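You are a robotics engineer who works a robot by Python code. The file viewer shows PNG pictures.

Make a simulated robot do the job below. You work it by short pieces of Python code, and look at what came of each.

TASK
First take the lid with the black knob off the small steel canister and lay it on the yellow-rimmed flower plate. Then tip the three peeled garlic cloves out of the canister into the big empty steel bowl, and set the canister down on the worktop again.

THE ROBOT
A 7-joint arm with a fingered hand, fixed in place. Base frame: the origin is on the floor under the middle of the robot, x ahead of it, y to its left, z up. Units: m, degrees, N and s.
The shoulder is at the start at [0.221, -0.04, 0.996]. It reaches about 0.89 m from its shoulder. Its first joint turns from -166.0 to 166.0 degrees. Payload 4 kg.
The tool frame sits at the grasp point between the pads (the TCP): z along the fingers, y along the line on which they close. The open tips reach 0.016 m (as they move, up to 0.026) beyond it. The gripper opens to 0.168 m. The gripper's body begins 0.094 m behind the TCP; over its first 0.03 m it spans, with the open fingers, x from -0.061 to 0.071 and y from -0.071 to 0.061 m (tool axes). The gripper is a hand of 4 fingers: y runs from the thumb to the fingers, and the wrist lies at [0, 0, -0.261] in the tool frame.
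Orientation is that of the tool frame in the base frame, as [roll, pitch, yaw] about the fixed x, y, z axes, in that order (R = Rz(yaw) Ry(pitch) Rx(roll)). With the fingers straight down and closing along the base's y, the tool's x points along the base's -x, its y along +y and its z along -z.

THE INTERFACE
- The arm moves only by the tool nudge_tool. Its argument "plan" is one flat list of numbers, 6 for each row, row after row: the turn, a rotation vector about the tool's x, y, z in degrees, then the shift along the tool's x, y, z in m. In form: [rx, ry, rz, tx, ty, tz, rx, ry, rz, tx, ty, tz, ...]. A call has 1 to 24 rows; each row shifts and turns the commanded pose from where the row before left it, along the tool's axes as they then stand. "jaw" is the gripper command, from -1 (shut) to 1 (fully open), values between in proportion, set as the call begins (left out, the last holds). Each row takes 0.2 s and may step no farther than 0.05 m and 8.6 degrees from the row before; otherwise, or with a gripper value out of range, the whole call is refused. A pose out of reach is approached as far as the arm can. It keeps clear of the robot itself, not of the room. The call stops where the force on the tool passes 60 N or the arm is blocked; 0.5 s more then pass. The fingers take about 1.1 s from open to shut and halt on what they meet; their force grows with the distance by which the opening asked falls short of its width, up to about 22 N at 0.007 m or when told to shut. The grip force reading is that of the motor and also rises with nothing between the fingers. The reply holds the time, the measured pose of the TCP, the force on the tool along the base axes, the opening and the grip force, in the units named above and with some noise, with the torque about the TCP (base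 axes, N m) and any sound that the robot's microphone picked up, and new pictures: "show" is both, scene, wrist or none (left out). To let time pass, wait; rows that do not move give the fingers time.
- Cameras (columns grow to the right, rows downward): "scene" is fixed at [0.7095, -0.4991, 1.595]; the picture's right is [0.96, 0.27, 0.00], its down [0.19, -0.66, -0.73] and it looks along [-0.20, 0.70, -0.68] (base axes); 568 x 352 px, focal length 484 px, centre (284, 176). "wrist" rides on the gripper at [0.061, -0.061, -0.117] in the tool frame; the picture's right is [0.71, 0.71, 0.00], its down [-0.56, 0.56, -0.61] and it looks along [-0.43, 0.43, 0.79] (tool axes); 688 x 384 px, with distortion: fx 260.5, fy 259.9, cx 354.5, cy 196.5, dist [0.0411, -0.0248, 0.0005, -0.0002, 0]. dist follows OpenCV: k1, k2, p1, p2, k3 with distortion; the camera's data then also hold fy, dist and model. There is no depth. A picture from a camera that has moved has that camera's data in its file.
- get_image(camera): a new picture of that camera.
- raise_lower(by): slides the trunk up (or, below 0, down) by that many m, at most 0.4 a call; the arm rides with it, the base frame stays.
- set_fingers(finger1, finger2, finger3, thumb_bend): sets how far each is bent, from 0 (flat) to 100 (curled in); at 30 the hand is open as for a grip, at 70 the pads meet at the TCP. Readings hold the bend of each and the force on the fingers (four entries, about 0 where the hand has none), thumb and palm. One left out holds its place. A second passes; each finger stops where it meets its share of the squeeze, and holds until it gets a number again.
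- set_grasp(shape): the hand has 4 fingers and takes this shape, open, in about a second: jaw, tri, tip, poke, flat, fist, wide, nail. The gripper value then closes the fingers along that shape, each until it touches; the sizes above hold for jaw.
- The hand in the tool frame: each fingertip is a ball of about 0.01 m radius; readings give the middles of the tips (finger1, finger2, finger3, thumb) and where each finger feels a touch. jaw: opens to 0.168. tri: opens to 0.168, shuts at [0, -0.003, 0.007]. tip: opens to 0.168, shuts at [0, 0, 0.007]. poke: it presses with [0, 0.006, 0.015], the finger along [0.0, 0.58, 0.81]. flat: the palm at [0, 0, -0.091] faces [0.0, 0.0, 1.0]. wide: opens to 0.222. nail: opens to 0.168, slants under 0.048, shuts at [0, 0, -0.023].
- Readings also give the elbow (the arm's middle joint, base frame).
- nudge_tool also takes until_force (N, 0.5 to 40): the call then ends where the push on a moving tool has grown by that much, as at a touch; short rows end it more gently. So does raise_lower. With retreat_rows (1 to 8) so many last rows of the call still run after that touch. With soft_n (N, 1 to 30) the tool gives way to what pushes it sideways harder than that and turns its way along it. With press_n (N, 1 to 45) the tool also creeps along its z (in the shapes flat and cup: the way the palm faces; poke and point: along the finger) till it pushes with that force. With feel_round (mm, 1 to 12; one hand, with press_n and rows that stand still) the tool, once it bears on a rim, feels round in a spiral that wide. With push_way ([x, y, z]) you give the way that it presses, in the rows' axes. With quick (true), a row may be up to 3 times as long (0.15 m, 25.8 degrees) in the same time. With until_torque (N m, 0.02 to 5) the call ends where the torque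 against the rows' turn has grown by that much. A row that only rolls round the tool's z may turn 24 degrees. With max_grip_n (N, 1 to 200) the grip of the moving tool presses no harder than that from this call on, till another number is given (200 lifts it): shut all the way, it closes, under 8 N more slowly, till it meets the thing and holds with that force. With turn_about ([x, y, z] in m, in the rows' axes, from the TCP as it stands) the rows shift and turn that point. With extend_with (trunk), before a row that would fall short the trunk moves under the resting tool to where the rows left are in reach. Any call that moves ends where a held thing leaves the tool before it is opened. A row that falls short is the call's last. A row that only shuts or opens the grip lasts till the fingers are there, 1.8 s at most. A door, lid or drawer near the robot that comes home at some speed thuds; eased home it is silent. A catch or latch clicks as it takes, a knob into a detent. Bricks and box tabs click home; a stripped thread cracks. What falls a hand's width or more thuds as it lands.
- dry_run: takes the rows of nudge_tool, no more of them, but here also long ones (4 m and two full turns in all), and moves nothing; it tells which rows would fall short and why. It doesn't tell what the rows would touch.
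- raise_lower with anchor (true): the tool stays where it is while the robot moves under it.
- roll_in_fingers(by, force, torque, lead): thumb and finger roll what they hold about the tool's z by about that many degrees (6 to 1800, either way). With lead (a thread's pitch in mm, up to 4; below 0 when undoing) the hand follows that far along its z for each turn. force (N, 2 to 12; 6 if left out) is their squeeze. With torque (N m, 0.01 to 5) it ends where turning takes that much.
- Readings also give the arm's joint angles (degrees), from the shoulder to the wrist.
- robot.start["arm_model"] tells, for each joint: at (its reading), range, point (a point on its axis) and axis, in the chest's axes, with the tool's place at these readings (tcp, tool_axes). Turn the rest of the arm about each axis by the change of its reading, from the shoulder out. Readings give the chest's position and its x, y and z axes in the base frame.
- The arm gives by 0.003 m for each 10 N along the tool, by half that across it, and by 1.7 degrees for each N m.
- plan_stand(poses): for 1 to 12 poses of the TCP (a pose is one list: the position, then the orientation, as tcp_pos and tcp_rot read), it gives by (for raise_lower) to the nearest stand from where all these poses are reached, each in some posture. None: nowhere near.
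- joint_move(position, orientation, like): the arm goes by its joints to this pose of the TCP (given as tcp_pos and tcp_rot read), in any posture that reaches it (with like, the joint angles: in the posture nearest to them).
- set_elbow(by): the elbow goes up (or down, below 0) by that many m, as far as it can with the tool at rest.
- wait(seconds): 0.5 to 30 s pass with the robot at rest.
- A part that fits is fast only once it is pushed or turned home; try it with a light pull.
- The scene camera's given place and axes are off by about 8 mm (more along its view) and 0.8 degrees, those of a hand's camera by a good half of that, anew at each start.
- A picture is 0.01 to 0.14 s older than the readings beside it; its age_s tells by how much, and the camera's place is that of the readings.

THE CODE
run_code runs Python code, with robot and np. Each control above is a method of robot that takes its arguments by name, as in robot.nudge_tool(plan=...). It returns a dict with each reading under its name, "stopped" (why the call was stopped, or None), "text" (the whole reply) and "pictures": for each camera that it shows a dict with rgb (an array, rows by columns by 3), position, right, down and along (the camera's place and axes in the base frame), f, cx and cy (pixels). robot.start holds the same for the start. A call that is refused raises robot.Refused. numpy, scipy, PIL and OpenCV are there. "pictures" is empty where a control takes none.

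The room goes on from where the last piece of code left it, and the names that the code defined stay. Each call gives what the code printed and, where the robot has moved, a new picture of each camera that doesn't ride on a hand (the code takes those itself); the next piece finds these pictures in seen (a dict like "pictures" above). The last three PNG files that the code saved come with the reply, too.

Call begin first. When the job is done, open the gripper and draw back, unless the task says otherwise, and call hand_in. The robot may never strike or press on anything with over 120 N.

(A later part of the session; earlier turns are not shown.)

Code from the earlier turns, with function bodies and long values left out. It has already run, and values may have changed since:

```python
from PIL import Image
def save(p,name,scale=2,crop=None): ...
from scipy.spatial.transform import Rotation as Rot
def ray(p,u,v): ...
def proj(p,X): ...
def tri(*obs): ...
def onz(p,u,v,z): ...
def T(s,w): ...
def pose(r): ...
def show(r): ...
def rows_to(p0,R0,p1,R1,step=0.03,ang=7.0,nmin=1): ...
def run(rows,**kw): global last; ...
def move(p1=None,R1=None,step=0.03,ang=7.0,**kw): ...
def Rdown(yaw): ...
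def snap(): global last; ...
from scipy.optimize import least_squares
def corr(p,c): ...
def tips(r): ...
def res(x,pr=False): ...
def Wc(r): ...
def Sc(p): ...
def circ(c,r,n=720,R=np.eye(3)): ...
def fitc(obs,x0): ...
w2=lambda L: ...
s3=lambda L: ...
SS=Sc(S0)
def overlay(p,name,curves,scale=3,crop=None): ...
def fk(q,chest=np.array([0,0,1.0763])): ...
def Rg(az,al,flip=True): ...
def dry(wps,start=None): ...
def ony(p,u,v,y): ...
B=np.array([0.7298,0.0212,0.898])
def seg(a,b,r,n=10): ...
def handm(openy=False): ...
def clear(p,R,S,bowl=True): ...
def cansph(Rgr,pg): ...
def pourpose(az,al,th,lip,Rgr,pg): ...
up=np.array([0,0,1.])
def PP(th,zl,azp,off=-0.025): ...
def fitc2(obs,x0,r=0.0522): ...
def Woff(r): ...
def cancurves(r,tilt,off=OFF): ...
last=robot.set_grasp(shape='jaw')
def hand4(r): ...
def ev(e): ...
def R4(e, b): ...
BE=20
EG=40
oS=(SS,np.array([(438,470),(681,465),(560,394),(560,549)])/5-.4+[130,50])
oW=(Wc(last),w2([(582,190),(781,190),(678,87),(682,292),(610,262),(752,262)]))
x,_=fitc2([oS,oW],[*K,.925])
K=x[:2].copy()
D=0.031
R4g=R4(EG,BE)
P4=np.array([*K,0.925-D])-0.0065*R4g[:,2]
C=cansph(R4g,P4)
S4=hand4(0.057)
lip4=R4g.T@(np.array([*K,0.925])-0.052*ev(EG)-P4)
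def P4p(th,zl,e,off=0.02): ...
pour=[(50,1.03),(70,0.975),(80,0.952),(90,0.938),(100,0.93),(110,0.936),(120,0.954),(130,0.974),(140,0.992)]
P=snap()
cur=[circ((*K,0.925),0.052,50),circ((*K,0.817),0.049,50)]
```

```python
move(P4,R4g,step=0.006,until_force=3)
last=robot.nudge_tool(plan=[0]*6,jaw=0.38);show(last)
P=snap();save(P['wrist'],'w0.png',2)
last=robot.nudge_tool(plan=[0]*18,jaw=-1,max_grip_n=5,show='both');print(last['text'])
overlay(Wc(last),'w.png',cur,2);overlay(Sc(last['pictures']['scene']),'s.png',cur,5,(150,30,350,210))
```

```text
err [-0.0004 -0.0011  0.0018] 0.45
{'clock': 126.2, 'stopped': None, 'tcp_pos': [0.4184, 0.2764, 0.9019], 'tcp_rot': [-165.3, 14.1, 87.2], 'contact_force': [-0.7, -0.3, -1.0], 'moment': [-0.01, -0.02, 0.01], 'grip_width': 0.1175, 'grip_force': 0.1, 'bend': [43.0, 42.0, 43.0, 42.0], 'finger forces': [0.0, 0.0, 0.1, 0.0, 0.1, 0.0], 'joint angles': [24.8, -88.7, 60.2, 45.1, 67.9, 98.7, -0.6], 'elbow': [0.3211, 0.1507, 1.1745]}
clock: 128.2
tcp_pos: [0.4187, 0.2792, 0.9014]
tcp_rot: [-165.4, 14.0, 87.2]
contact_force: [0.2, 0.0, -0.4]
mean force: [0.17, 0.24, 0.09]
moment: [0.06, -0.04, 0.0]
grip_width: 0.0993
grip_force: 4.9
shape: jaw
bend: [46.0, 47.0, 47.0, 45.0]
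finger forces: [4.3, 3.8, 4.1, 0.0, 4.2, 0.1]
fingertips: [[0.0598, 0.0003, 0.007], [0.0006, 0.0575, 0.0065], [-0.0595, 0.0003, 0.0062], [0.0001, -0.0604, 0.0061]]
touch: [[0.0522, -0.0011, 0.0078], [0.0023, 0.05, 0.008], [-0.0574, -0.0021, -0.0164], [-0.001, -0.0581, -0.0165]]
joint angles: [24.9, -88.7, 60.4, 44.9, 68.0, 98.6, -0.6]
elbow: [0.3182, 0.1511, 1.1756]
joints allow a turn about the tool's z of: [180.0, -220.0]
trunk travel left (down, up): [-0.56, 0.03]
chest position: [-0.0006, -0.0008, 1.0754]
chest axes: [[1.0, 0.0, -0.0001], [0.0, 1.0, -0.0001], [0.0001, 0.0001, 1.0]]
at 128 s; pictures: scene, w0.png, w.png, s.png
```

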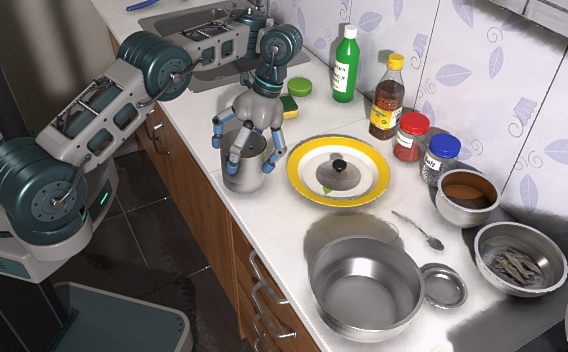

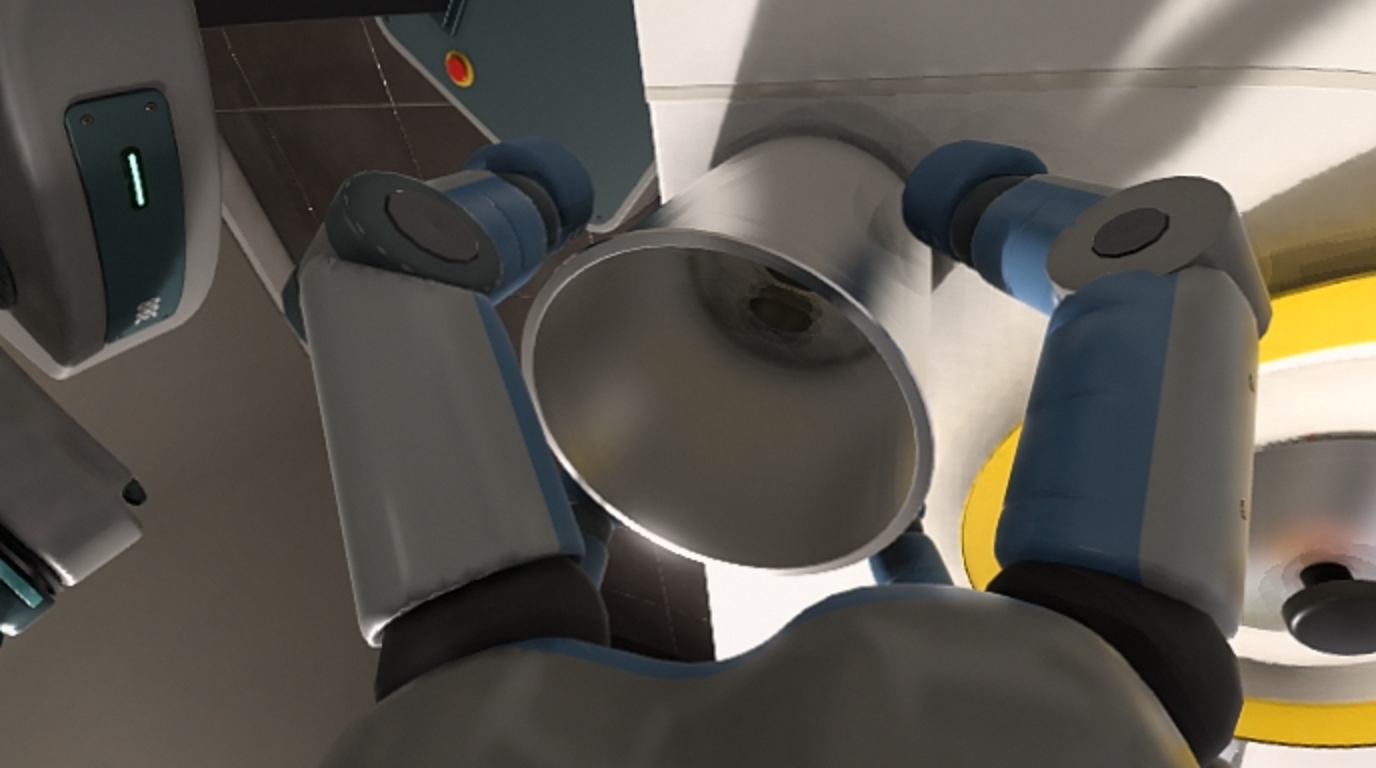

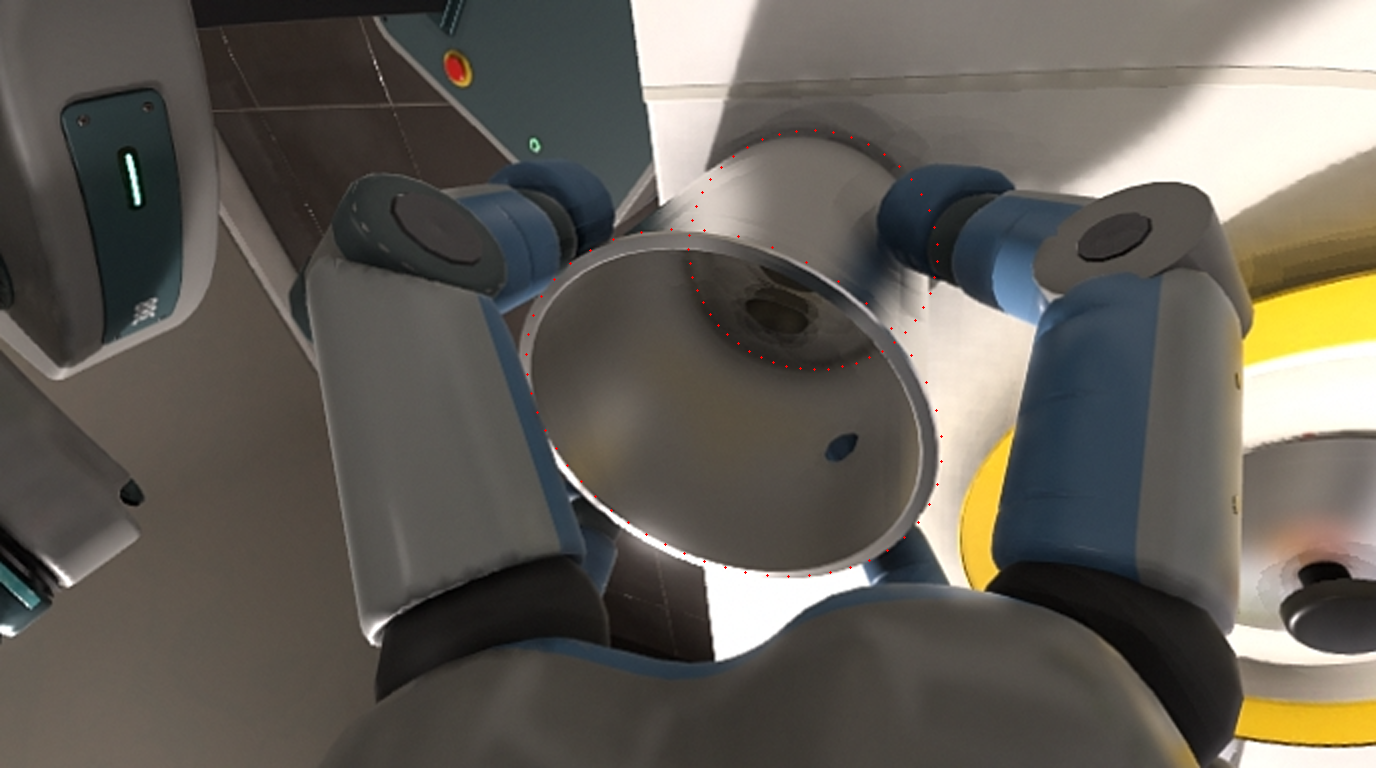

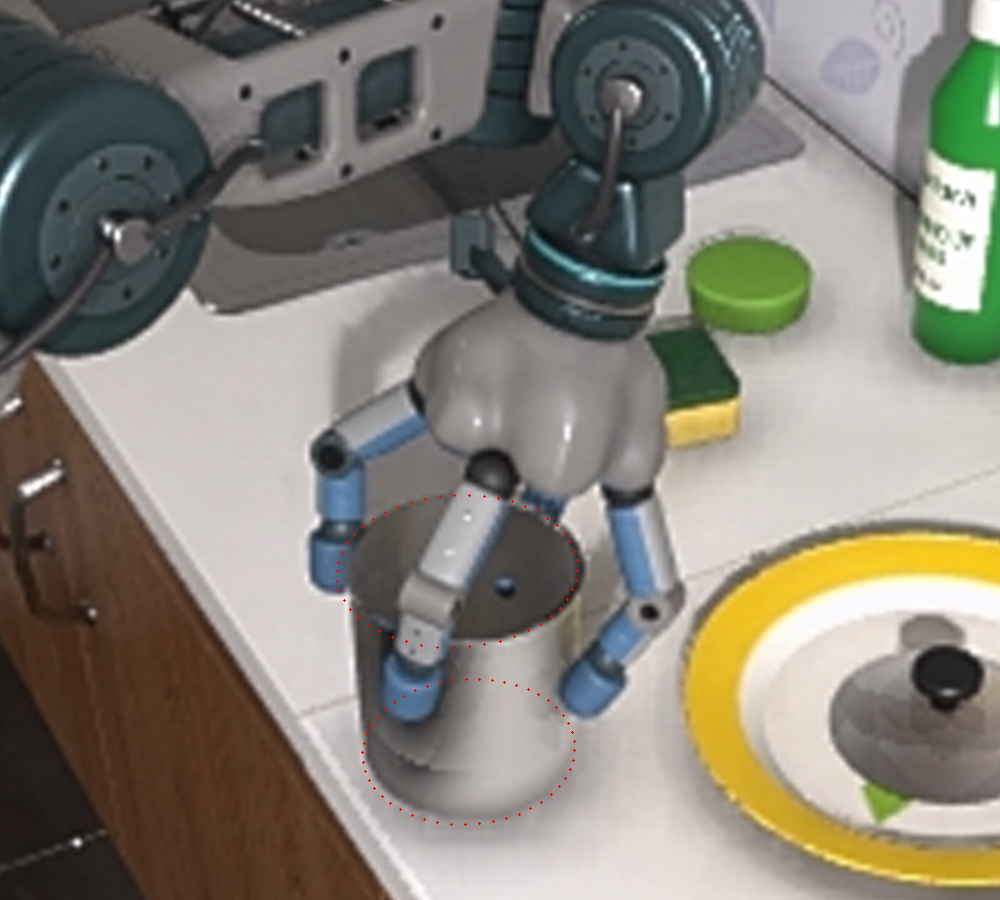

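```python
last=robot.nudge_tool(plan=[0]*24,jaw=-1,max_grip_n=15,show='both');print(last['text'])
G4=last
p,_=pose(last)
move(p+0.04*up,R4g,step=0.005)
last=robot.wait(seconds=1.5);print(last['text'])
P=snap()
def stack(ps,name,s=1.5):
    a=np.vstack([np.asarray(p['rgb']) for p in ps]).astype(np.uint8)
    Image.fromarray(a).resize((int(a.shape[1]*s),int(a.shape[0]*s)),Image.BICUBIC).save(name)
stack([G4['pictures']['wrist'],P['wrist']],'w.png')
overlay(Sc(P['scene']),'s.png',[c+0.04*up for c in cur],5,(150,30,350,210))
```

```text
clock: 129.5
tcp_pos: [0.4187, 0.2792, 0.9014]
tcp_rot: [-165.4, 14.0, 87.2]
contact_force: [0.5, 0.3, 0.3]
mean force: [0.16, 0.21, -0.22]
moment: [0.01, -0.08, -0.01]
grip_width: 0.0923
grip_force: 15.4
shape: jaw
bend: [48.0, 49.0, 48.0, 47.0]
finger forces: [11.5, 11.5, 10.4, 0.1, 10.3, 0.0]
fingertips: [[0.055, 0.0, 0.0064], [0.0, 0.0524, 0.0053], [-0.0554, 0.0008, 0.006], [0.0006, -0.0569, 0.0074]]
touch: [[0.0491, -0.0012, 0.0069], [0.0012, 0.0471, 0.0066], [-0.0486, 0.0013, 0.0052], [-0.0012, -0.05, 0.0053]]
joint angles: [24.9, -88.7, 60.3, 45.0, 68.0, 98.6, -0.6]
elbow: [0.3182, 0.1511, 1.1756]
joints allow a turn about the tool's z of: [180.0, -220.0]
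trunk travel left (down, up): [-0.56, 0.03]
chest position: [-0.0006, -0.0007, 1.0754]
chest axes: [[1.0, 0.0, -0.0001], [0.0, 1.0, -0.0002], [0.0001, 0.0002, 1.0]]
err [-0.0016 -0.0004 -0.0005] 0.23
clock: 133.4
tcp_pos: [0.417, 0.2788, 0.9407]
tcp_rot: [-165.4, 14.2, 86.7]
contact_force: [-0.3, 0.4, -2.2]
mean force: [-0.11, 0.12, -1.28]
moment: [0.01, -0.01, 0.03]
grip_width: 0.0923
grip_force: 15.0
shape: jaw
bend: [48.0, 49.0, 48.0, 47.0]
finger forces: [11.3, 11.9, 10.5, 0.1, 10.0, 0.0]
fingertips: [[0.055, 0.0, 0.0064], [-0.0006, 0.0532, 0.0072], [-0.0554, 0.0008, 0.006], [0.0006, -0.0569, 0.0074]]
touch: [[0.0497, -0.0012, 0.0069], [0.001, 0.0469, 0.0072], [-0.048, 0.0009, 0.0049], [-0.0013, -0.05, 0.0043]]
joint angles: [19.8, -83.2, 51.1, 53.6, 64.2, 98.9, 3.3]
elbow: [0.3151, 0.1457, 1.2129]
trunk travel left (down, up): [-0.56, 0.03]
chest position: [-0.0006, -0.0007, 1.0754]
chest axes: [[1.0, 0.0, -0.0001], [0.0, 1.0, -0.0002], [0.0001, 0.0002, 1.0]]
at 134 s; pictures: scene, w.png, s.png
```

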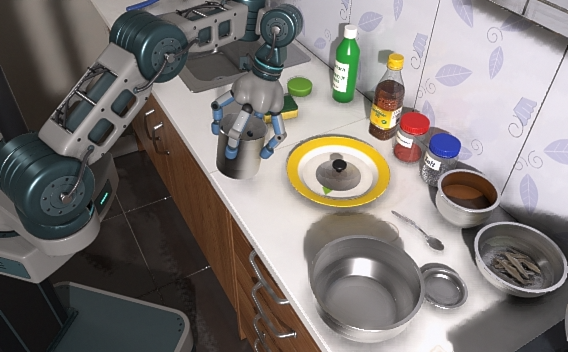

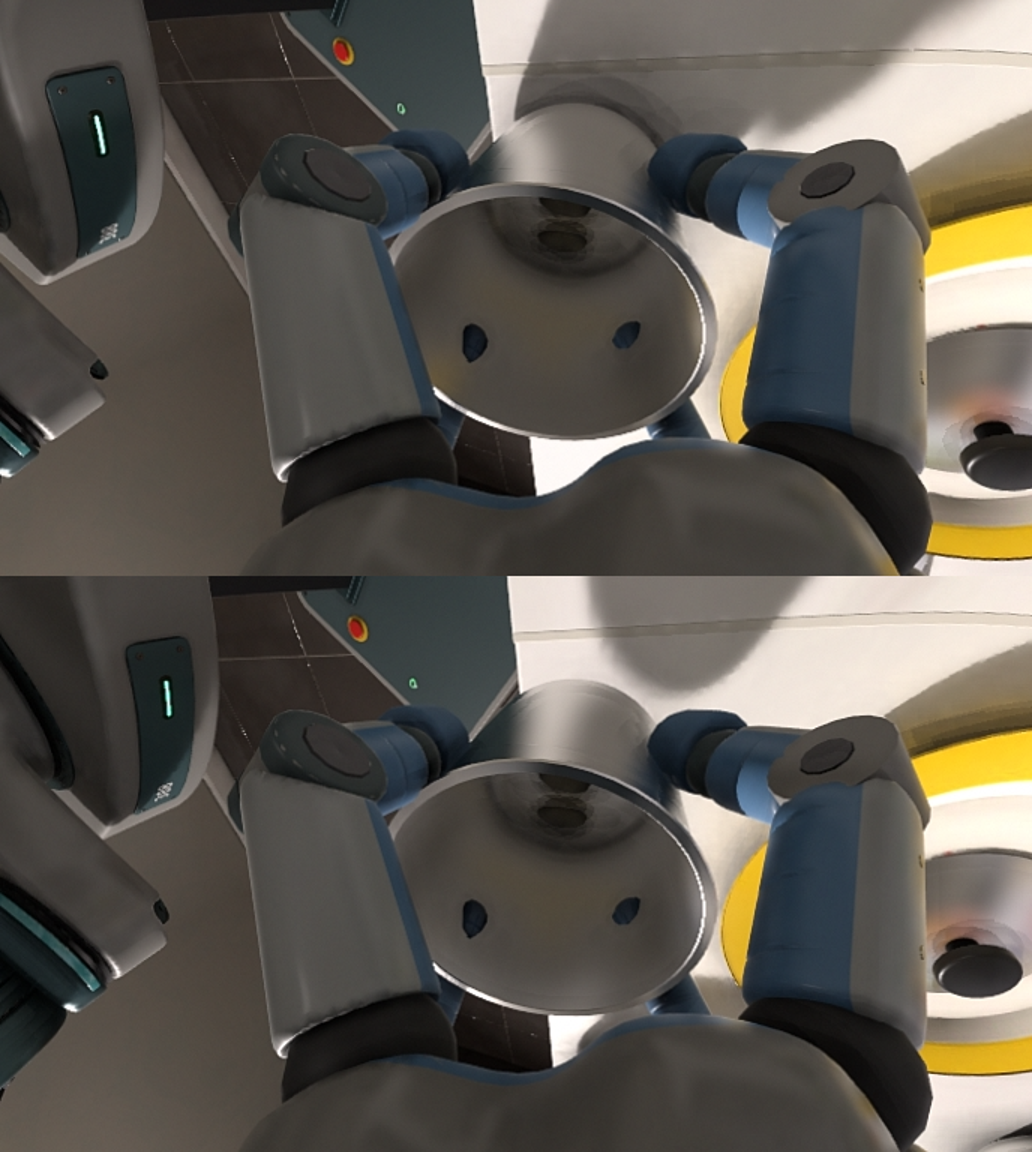

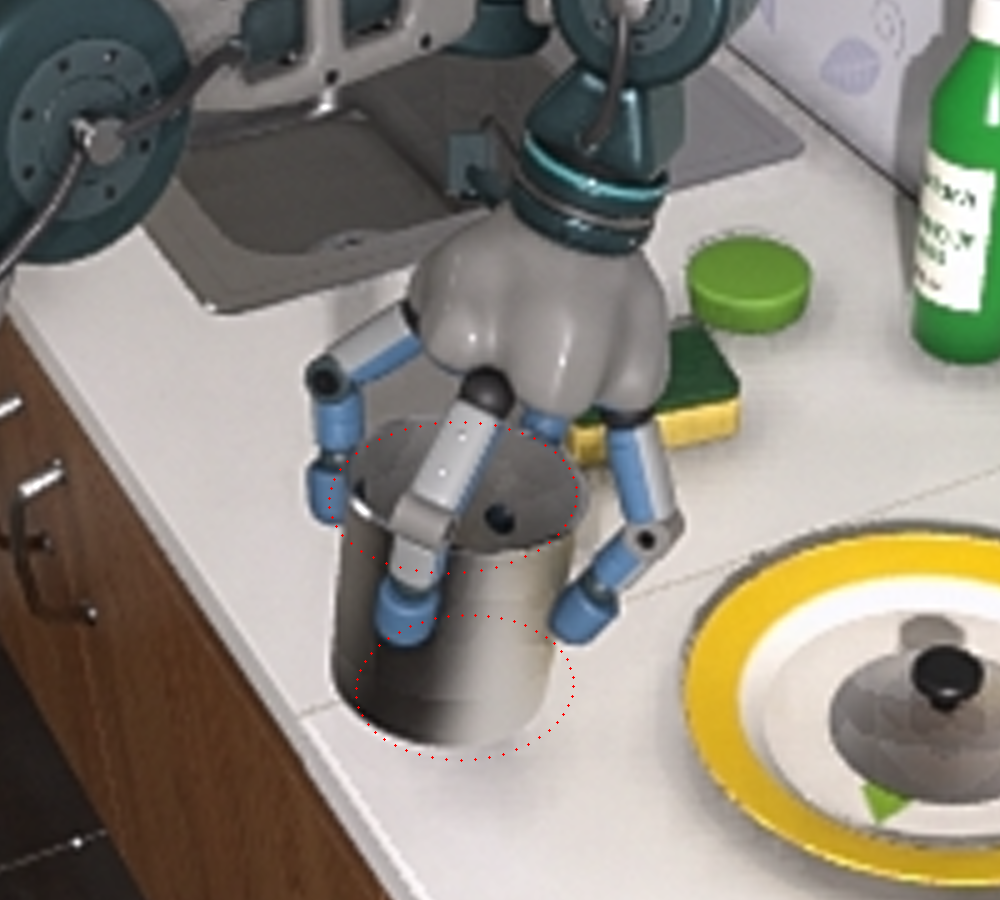

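```python
save(P['wrist'],'w.png',4,(230,50,510,310))
def fitcan(r,wr,sr,sb,x0=None):
    p,R=pose(r);W=Wc(r);Sx=Sc(r['pictures']['scene'])
    def curves(x):
        Rc=R@Rot.from_rotvec([x[3],x[4],0]).as_matrix();c=p+R@x[:3]
        return circ(c,0.0522,2000,Rc),circ(c+0.106*Rc[:,2],0.048,2000,Rc)
    def f(x):
        a,b=curves(x);o=[]
        for cam,c,pts,wt in ((W,a,wr,1),(Sx,a,sr,1),(Sx,b,sb,.7)):
            uv=proj(cam,c)
            for q in pts:o.append(wt*np.min(np.linalg.norm(uv-q,axis=1)))
        return np.array(o)
    s=least_squares(f,[0.002,0.002,-0.025,0.05,-0.05] if x0 is None else x0,diff_step=None,x_scale=[.01,.01,.01,.1,.1],jac='3-point')
    return s.x,s.fun.round(1),curves(s.x)
wr=(np.array([(560,758),(450,778),(395,830),(660,800),(716,905),(690,975),(575,1015),(460,990)])-[0,576])/1.5-.17
sr=np.array([(349,480),(588,485),(470,417),(490,556)])/5-.4+[150,30]
sb=np.array([(332,670),(370,728),(445,746),(520,728),(548,690)])/5-.4+[150,30]
xc,e_,cv_=fitcan(last,wr,sr,sb);print(xc,np.degrees(xc[3:]),e_)
overlay(Wc(last),'w.png',[c[::30] for c in cv_],2);overlay(Sc(P['scene']),'s.png',[c[::30] for c in cv_],5,(150,30,350,210))
p,R=pose(last);Rc=Rot.from_rotvec([xc[3],xc[4],0]).as_matrix();print('axis up',-(R@Rc)[:,2])
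```

```text
[-0.007  -0.0027 -0.0273 -0.1362  0.0901] [-7.8041  5.1596] [1.5 0.8 0.7 0.3 2.  1.2 1.7 1.1 1.9 1.1 1.5 0.2 0.6 0.8 1.1 0.9 1.1]
axis up [0.1263 0.1487 0.9808]
at 134 s; pictures: w.png, s.png
```

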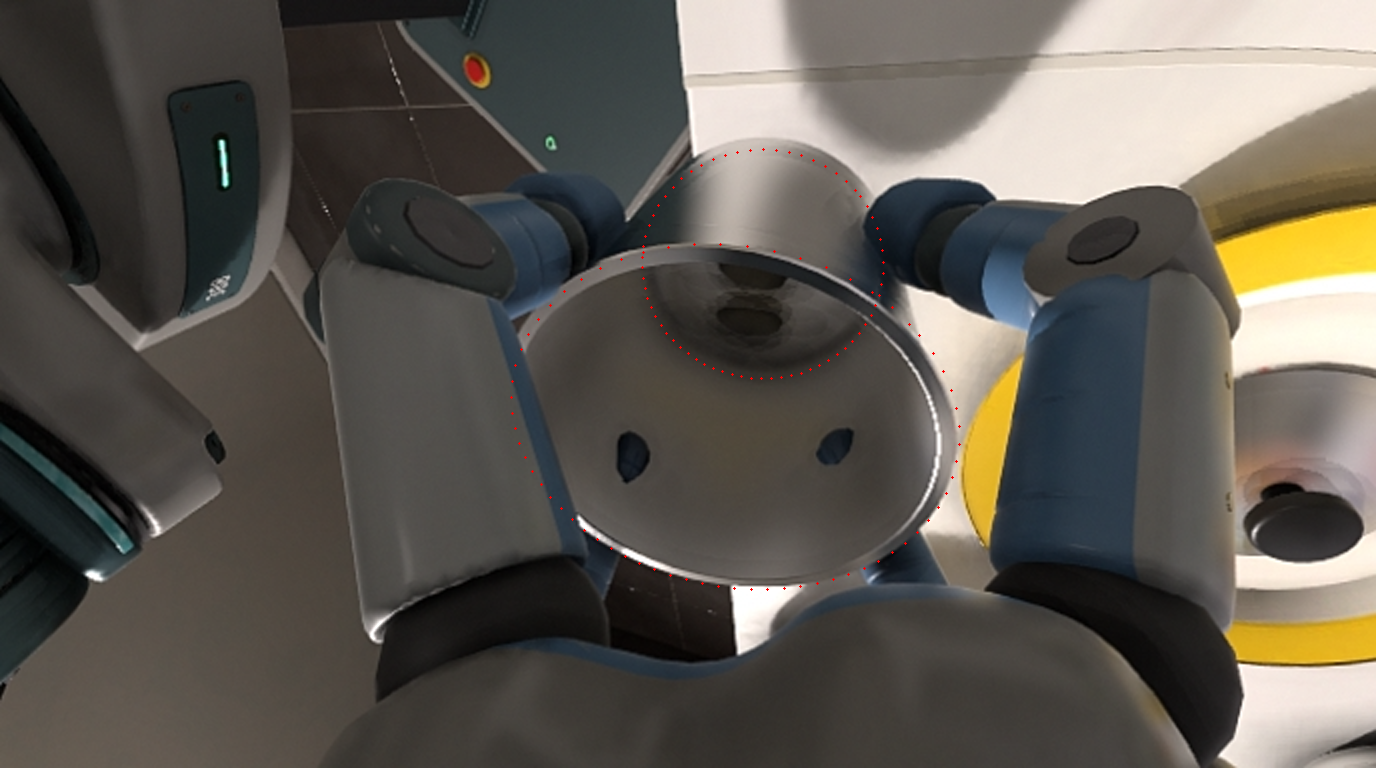

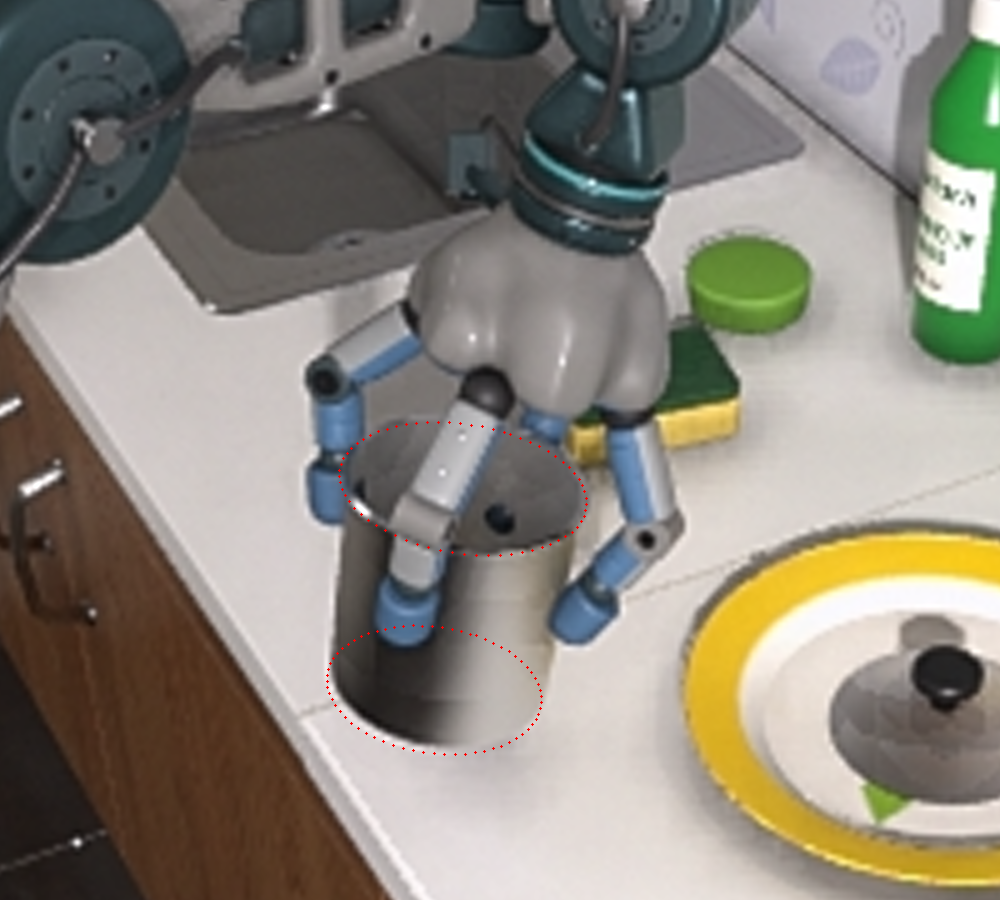

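```python
BE2=9.5
cT=np.array([-0.004,-0.003,-0.027]);RcT=Rot.from_rotvec(np.radians(BE2)*np.array([-1,1,0])/2**.5).as_matrix()
C=np.vstack([circ(cT+h*RcT[:,2],0.0505,24,RcT) for h in np.linspace(0,0.111,8)]);S4['can']=np.c_[C,np.full(len(C),.003)]
lip4=cT+0.052*RcT@np.array([-1,-1,0])/2**.5
print(R4(40,BE2)@RcT[:,2],lip4)
def P4p(th,zl,e,off=0.015):
    R=R4(e,BE2-th);return np.r_[B[:2],zl]+off*ev(e)-R@lip4,R
for th in [50,60,70,80,90,95,100,105,110,115,120,125,130,140]:
    for zl in np.arange(0.86,1.1,0.002):
        p,R=P4p(th,zl,10);c=clear(p,R,S4)
        if min(min(v) for v in c.values())>=0.026: print(th,round(zl,3),p,min(c,key=lambda k:min(c[k])),p-0.261*R[:,2]);break
pour=[(50,1.03),(70,0.975),(80,0.952),(90,0.938),(100,0.935),(110,0.955),(120,0.975),(130,0.995)]
p,_=pose(last)
w=[(p+0.11*up,R4(EG,BE2)),(np.array([0.60,0.15,1.07]),R4(25,-10))]+[P4p(*a,10) for a in pour]
print(dry(w).split('\n')[0])
```

```text
[ 0. -0. -1.] [-0.0403 -0.0393 -0.0184]
50 0.998 [0.7983 0.034  1.0205] can [0.6314 0.0046 1.219 ]
60 0.978 [0.7937 0.0332 1.0097] can [ 0.5953 -0.0018  1.1757]
70 0.958 [0.7875 0.0321 0.9979] can [ 0.5638 -0.0074  1.1264]
80 0.94 [0.78   0.0308 0.9869] can [ 0.5377 -0.0119  1.074 ]
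90 0.926 [0.7715 0.0293 0.9784] can [ 0.518  -0.0154  1.0215]
95 0.922 [0.7669 0.0285 0.9766] body [ 0.5106 -0.0167  0.9971]
100 0.932 [0.7621 0.0276 0.9884] body [ 0.5051 -0.0177  0.9861]
105 0.94 [0.7572 0.0267 0.9977] body [ 0.5013 -0.0184  0.9727]
110 0.948 [0.7522 0.0259 1.0067] body [ 0.4995 -0.0187  0.9591]
115 0.958 [0.7471 0.025  1.0171] body [ 0.4994 -0.0187  0.9474]
120 0.966 [0.742  0.0241 1.0251] body [ 0.5013 -0.0184  0.9337]
125 0.974 [0.737  0.0232 1.0327] body [ 0.505  -0.0177  0.9203]
130 0.982 [0.732  0.0223 1.0398] body [ 0.5105 -0.0168  0.9073]
140 1.004 [0.7223 0.0206 1.0587] body [ 0.5268 -0.0139  0.8892]
every row is in reach
at 134 s; pictures: scene
```

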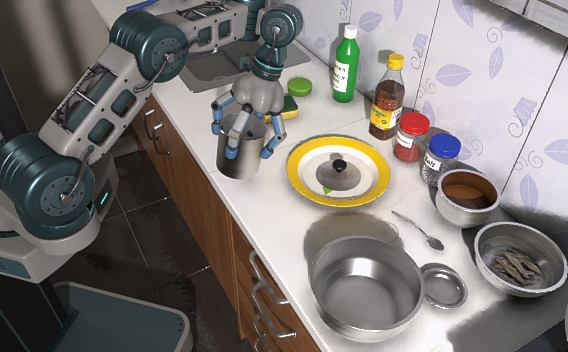

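```python
for (p,R) in w[:3]:
    move(p,R,step=0.015,ang=3)
P=snap();show(last)
stack([G4['pictures']['wrist'],P['wrist']],'w.png')
save(P['scene'],'s.png',2.5)
```

```text
err [ 0.0014  0.     -0.0003] 0.34
err [-0.0007 -0.0022  0.0011] 0.32
err [0.0016 0.0005 0.0002] 0.17
{'clock': 144.3, 'stopped': None, 'tcp_pos': [0.8004, 0.0343, 1.0527], 'tcp_rot': [148.7, -27.4, 62.8], 'contact_force': [0.2, -0.7, -1.3], 'moment': [0.0, 0.04, 0.02], 'grip_width': 0.0929, 'grip_force': 15.5, 'bend': [49.0, 50.0, 48.0, 47.0], 'finger forces': [12.1, 12.5, 9.7, 0.1, 7.9, 0.1], 'joint angles': [65.3, -84.5, 71.9, 3.5, 13.8, 63.6, 39.6], 'elbow': [0.3767, -0.0634, 1.1408]}
at 144 s; pictures: scene, w.png, s.png
```

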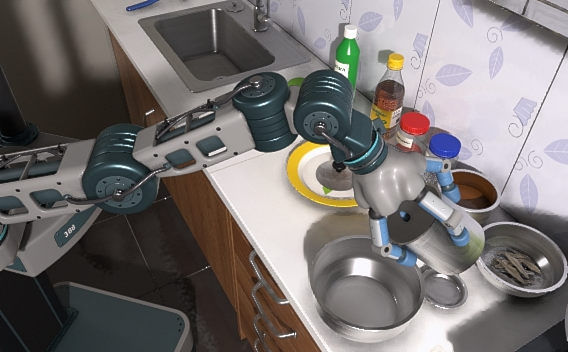

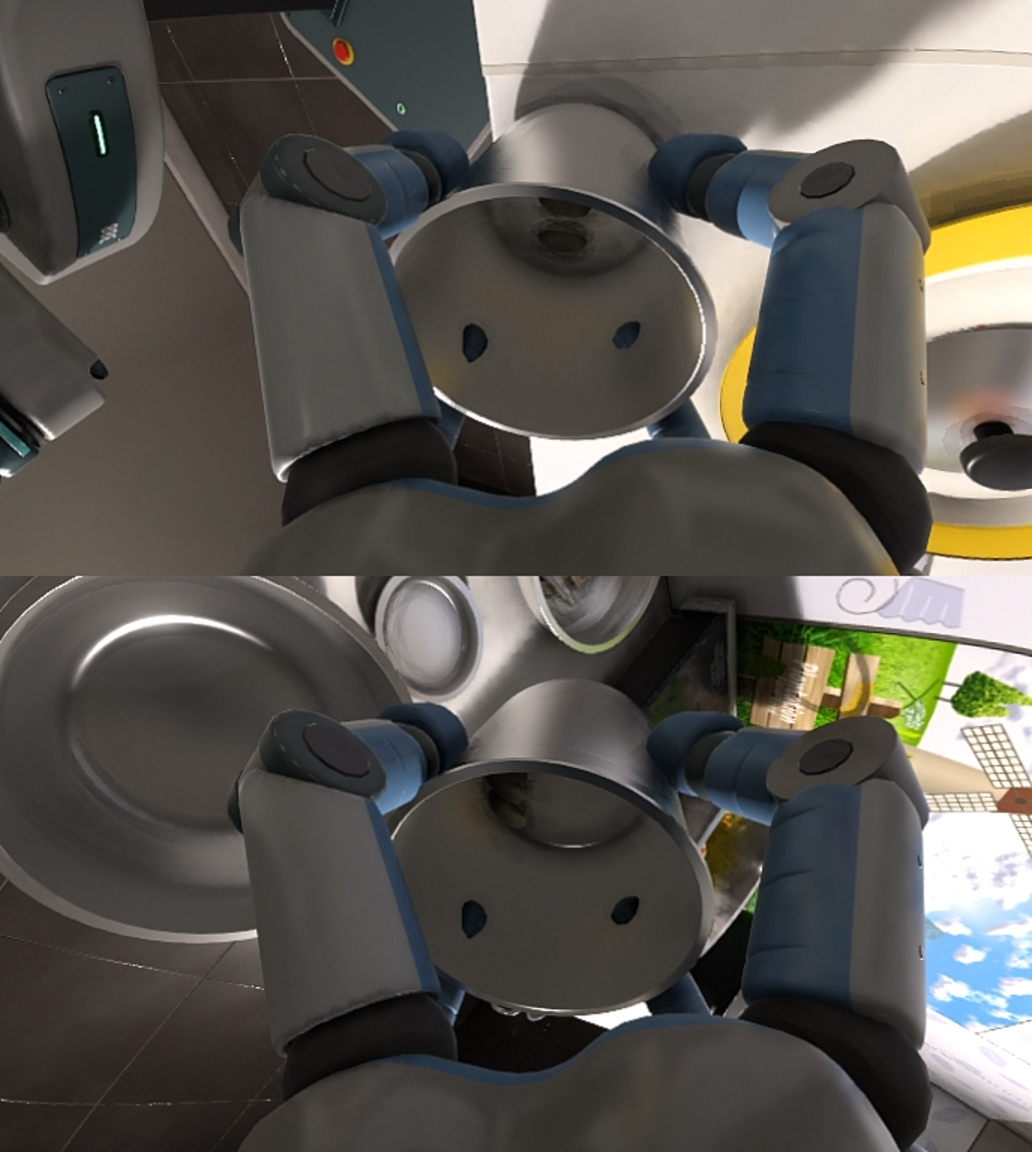

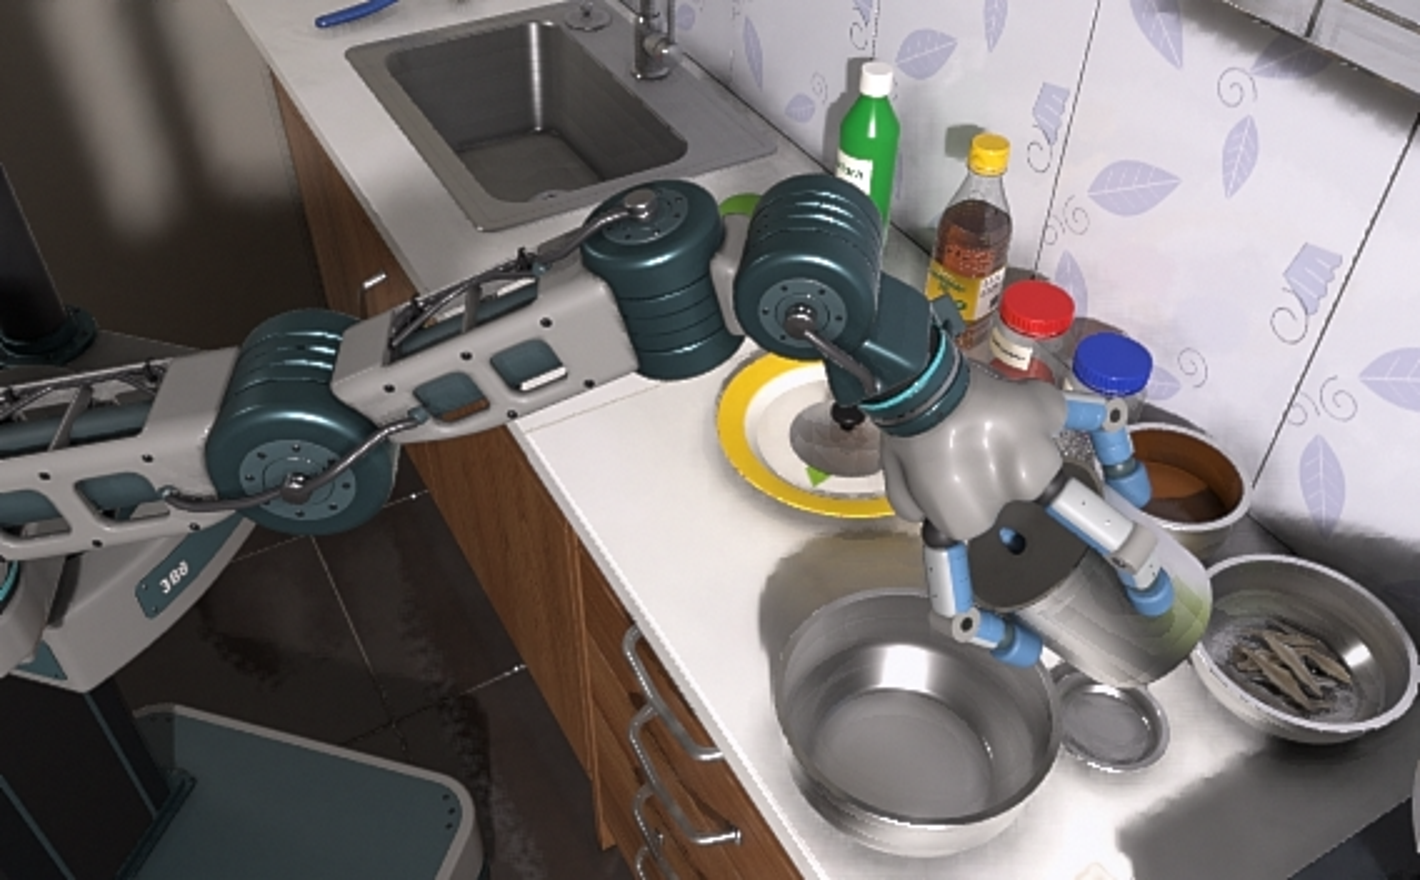

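```python
move(*P4p(70,0.985,10),step=0.01,ang=2.5)
move(*P4p(85,0.95,10),step=0.008,ang=2.0)
P=snap();show(last)
def lipnow():
    p,R=pose(last);return p+R@lip4
def cvs():
    p,R=pose(last);return [circ(B,0.097,80),circ(p+R@cT,0.052,40,R@RcT),np.array([lipnow()-up*h for h in np.linspace(0,lipnow()[2]-0.82,15)])]
print(lipnow())
overlay(Wc(last),'w.png',cvs(),2);overlay(Sc(P['scene']),'s.png',cvs(),4,(220,110,540,352))
```

```text
err [-0.0005 -0.0007  0.0012] 0.17
err [-0.0026  0.0006 -0.0006] 0.35
{'clock': 149.4, 'stopped': None, 'tcp_pos': [0.7733, 0.0305, 0.9993], 'tcp_rot': [110.4, -42.9, 85.8], 'contact_force': [-0.1, -0.3, -2.0], 'moment': [-0.03, 0.06, -0.02], 'grip_width': 0.0929, 'grip_force': 14.9, 'bend': [49.0, 50.0, 48.0, 47.0], 'finger forces': [12.0, 12.4, 10.4, 0.0, 8.2, 0.0], 'joint angles': [113.0, -128.5, 93.1, 1.2, 5.6, 10.4, 45.2], 'elbow': [0.2479, -0.0815, 1.0507]}
[0.7418 0.024  0.9496]
at 149 s; pictures: scene, w.png, s.png
```

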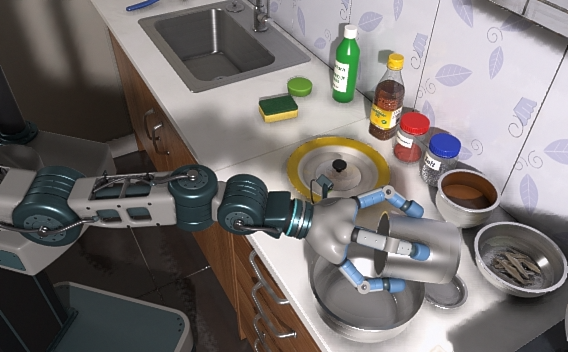

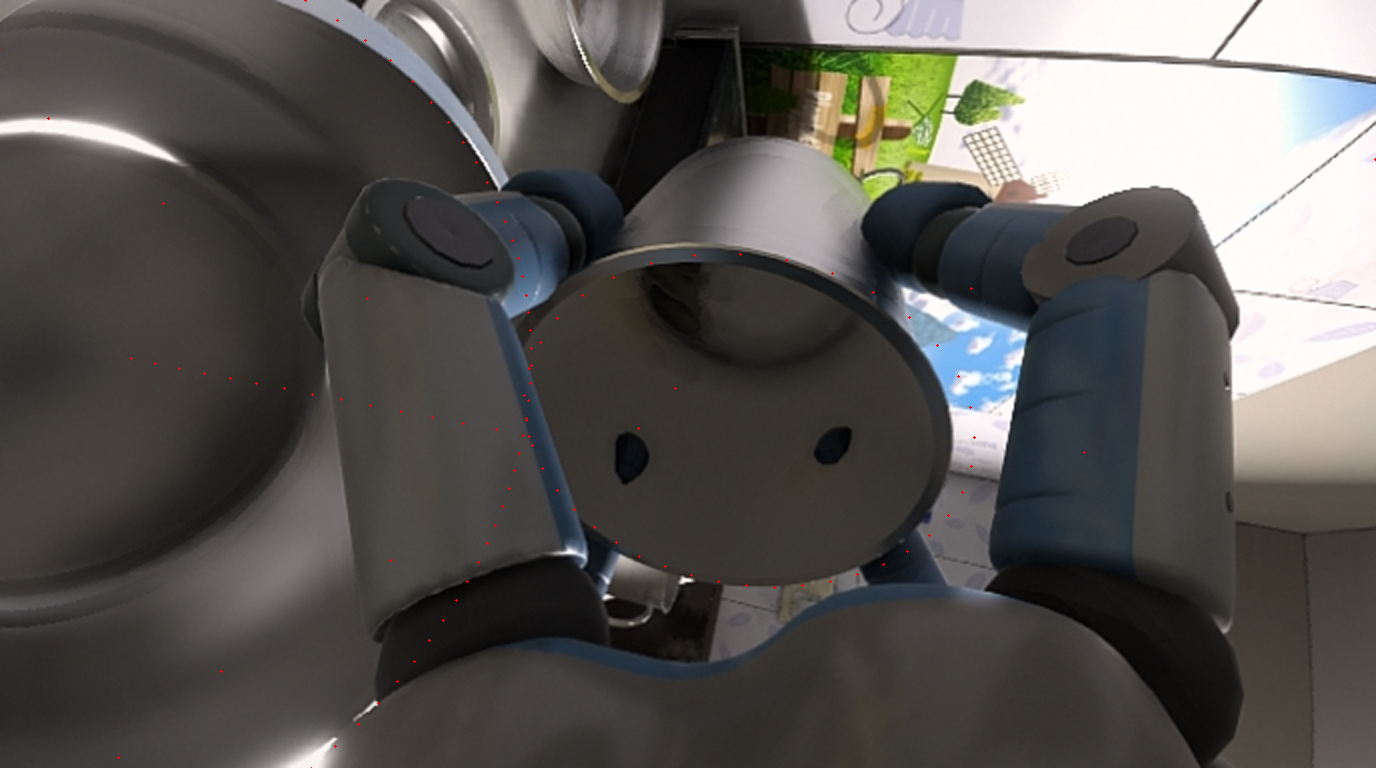

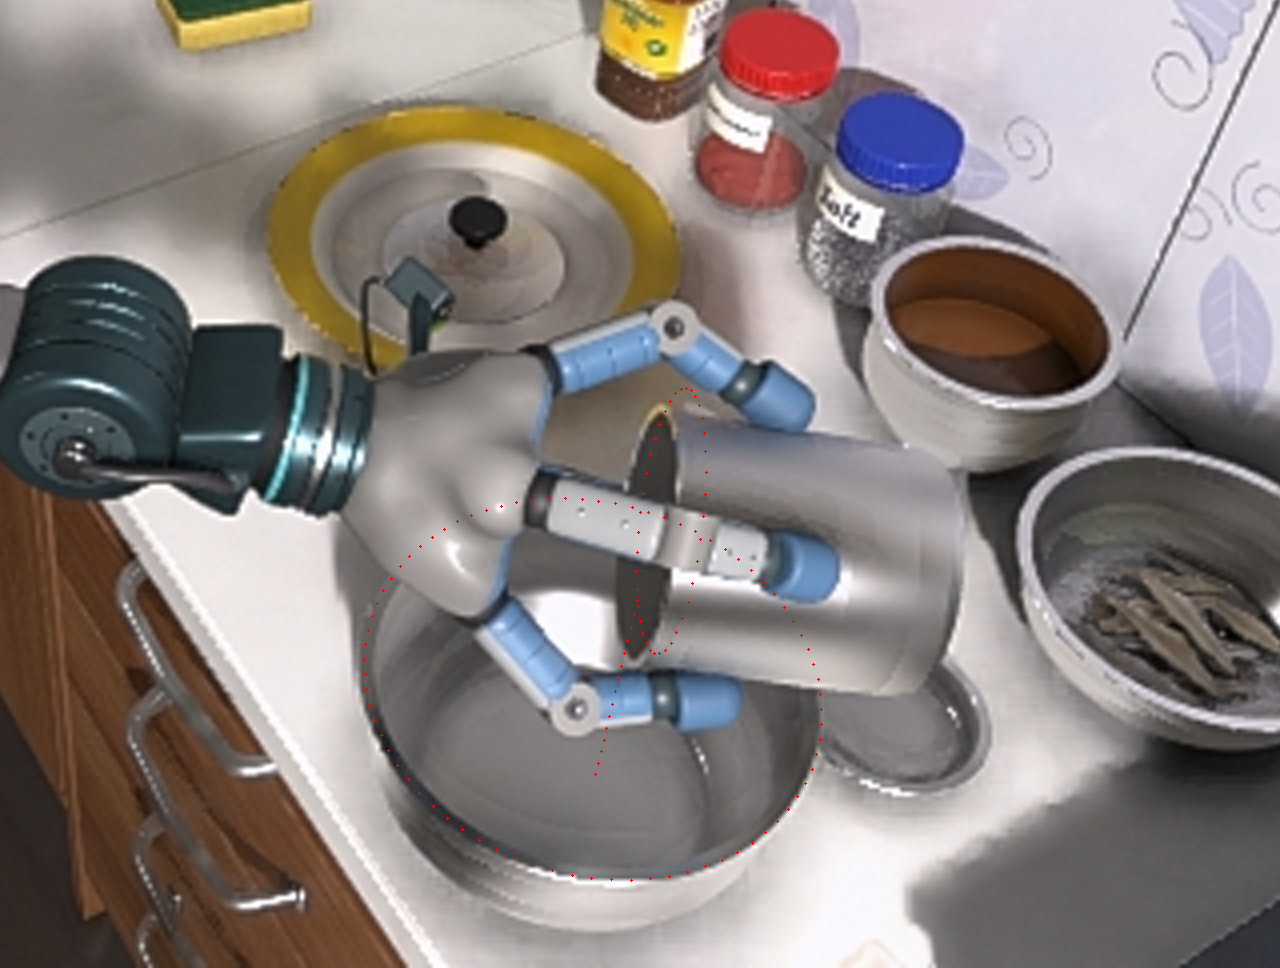

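```python
last=robot.set_elbow(by=0.12);print(last['text'])
pour=[(92,0.94),(100,0.942),(110,0.957),(120,0.976),(130,0.994)]
print(dry([P4p(*a,10,0.025) for a in pour]).split('\n')[0])
print([min(min(v) for v in clear(P4p(*a,10,0.025)[0]-[.009,0,.008],P4p(*a,10,0.025)[1],S4).values()) for a in pour])
```

```text
clock: 151.1
tcp_pos: [0.7738, 0.0304, 0.9991]
tcp_rot: [110.4, -42.9, 85.8]
contact_force: [-0.3, 0.0, -1.7]
moment: [0.02, 0.0, -0.01]
grip_width: 0.0928
grip_force: 14.8
shape: jaw
bend: [49.0, 50.0, 48.0, 47.0]
finger forces: [12.1, 12.4, 10.7, 0.0, 8.9, 0.0]
fingertips: [[0.0542, -0.0001, 0.0056], [0.0002, 0.0522, 0.006], [-0.0558, 0.0003, 0.0062], [0.0002, -0.0588, 0.0058]]
touch: [[0.0483, -0.0004, 0.0065], [0.0005, 0.0459, 0.0072], [-0.0488, 0.0006, 0.0045], [-0.0014, -0.0512, 0.0047]]
joint angles: [112.8, -128.3, 93.1, 1.3, 5.6, 10.4, 45.2]
elbow: [0.2479, -0.0815, 1.0507]
trunk travel left (down, up): [-0.585, 0.005]
chest position: [-0.0002, 0.0008, 1.1007]
chest axes: [[1.0, 0.0, -0.0001], [0.0, 1.0, 0.0], [0.0001, 0.0, 1.0]]
every row is in reach
[0.036, 0.029, 0.027, 0.029, 0.031]
at 151 s; pictures: scene
```

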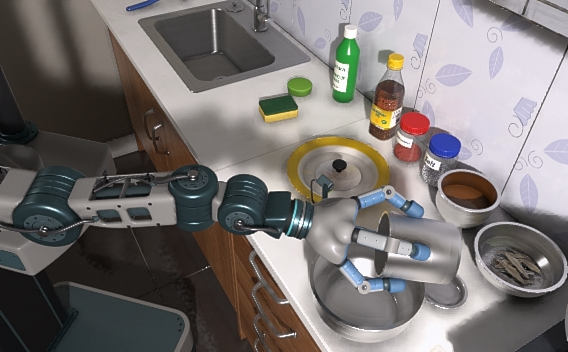

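```python
move(*P4p(92,0.938,10,0.025),step=0.004,ang=1.5);show(last)
move(*P4p(99,0.938,10,0.025),step=0.004,ang=1.0);show(last)
P1=snap()
move(*P4p(105,0.946,10,0.025),step=0.004,ang=1.0)
last=robot.wait(seconds=1.0);print(last['text'])
P=snap()
stack([P1['wrist'],P['wrist']],'w.png');save(P['scene'],'s.png',4,(220,110,540,352))
```

```text
err [ 0.0013 -0.0005 -0.001 ] 0.51
{'clock': 152.6, 'stopped': None, 'tcp_pos': [0.7808, 0.0302, 0.9904], 'tcp_rot': [100.1, -44.9, 92.8], 'contact_force': [-0.4, -0.5, -0.9], 'moment': [-0.02, 0.03, -0.01], 'grip_width': 0.0928, 'grip_force': 14.8, 'bend': [49.0, 50.0, 48.0, 47.0], 'finger forces': [11.8, 12.4, 10.8, 0.1, 8.9, 0.1], 'joint angles': [110.9, -126.8, 97.5, 1.2, 6.0, -1.5, 46.2], 'elbow': [0.244, -0.0842, 1.0293]}
err [-0.0009 -0.0002 -0.0006] 0.37
{'clock': 154.6, 'stopped': None, 'tcp_pos': [0.772, 0.0293, 0.9935], 'tcp_rot': [91.0, -44.9, 99.0], 'contact_force': [0.5, -0.2, -1.1], 'moment': [-0.01, 0.07, 0.02], 'grip_width': 0.0928, 'grip_force': 15.1, 'bend': [49.0, 50.0, 48.0, 47.0], 'finger forces': [11.6, 12.4, 10.6, 0.0, 8.9, 0.0], 'joint angles': [115.6, -130.8, 92.0, 16.3, 5.6, -17.6, 46.7], 'elbow': [0.2394, -0.0835, 1.0521]}
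err [ 0.0009 -0.0001  0.0028] 0.4
clock: 158.3
tcp_pos: [0.7679, 0.0285, 1.0065]
tcp_rot: [82.1, -45.0, 105.9]
contact_force: [-0.1, -0.1, -2.1]
mean force: [-0.01, -0.12, -1.49]
moment: [-0.01, 0.04, -0.02]
grip_width: 0.0928
grip_force: 14.4
shape: jaw
bend: [49.0, 50.0, 48.0, 47.0]
finger forces: [11.6, 12.3, 10.9, 0.0, 8.8, 0.0]
fingertips: [[0.0542, -0.0001, 0.0056], [0.0002, 0.0522, 0.006], [-0.0558, 0.0003, 0.0062], [0.0002, -0.0588, 0.0058]]
touch: [[0.0482, -0.0014, 0.0074], [0.0013, 0.0458, 0.007], [-0.0489, 0.0015, 0.0046], [-0.0008, -0.0514, 0.0051]]
joint angles: [115.2, -130.1, 94.8, 14.6, 5.1, -25.0, 46.8]
elbow: [0.2397, -0.084, 1.0432]
trunk travel left (down, up): [-0.585, 0.005]
chest position: [-0.0001, 0.0008, 1.0988]
chest axes: [[1.0, 0.0, -0.0001], [0.0, 1.0, 0.0], [0.0001, 0.0, 1.0]]
at 159 s; pictures: scene, w.png, s.png
```

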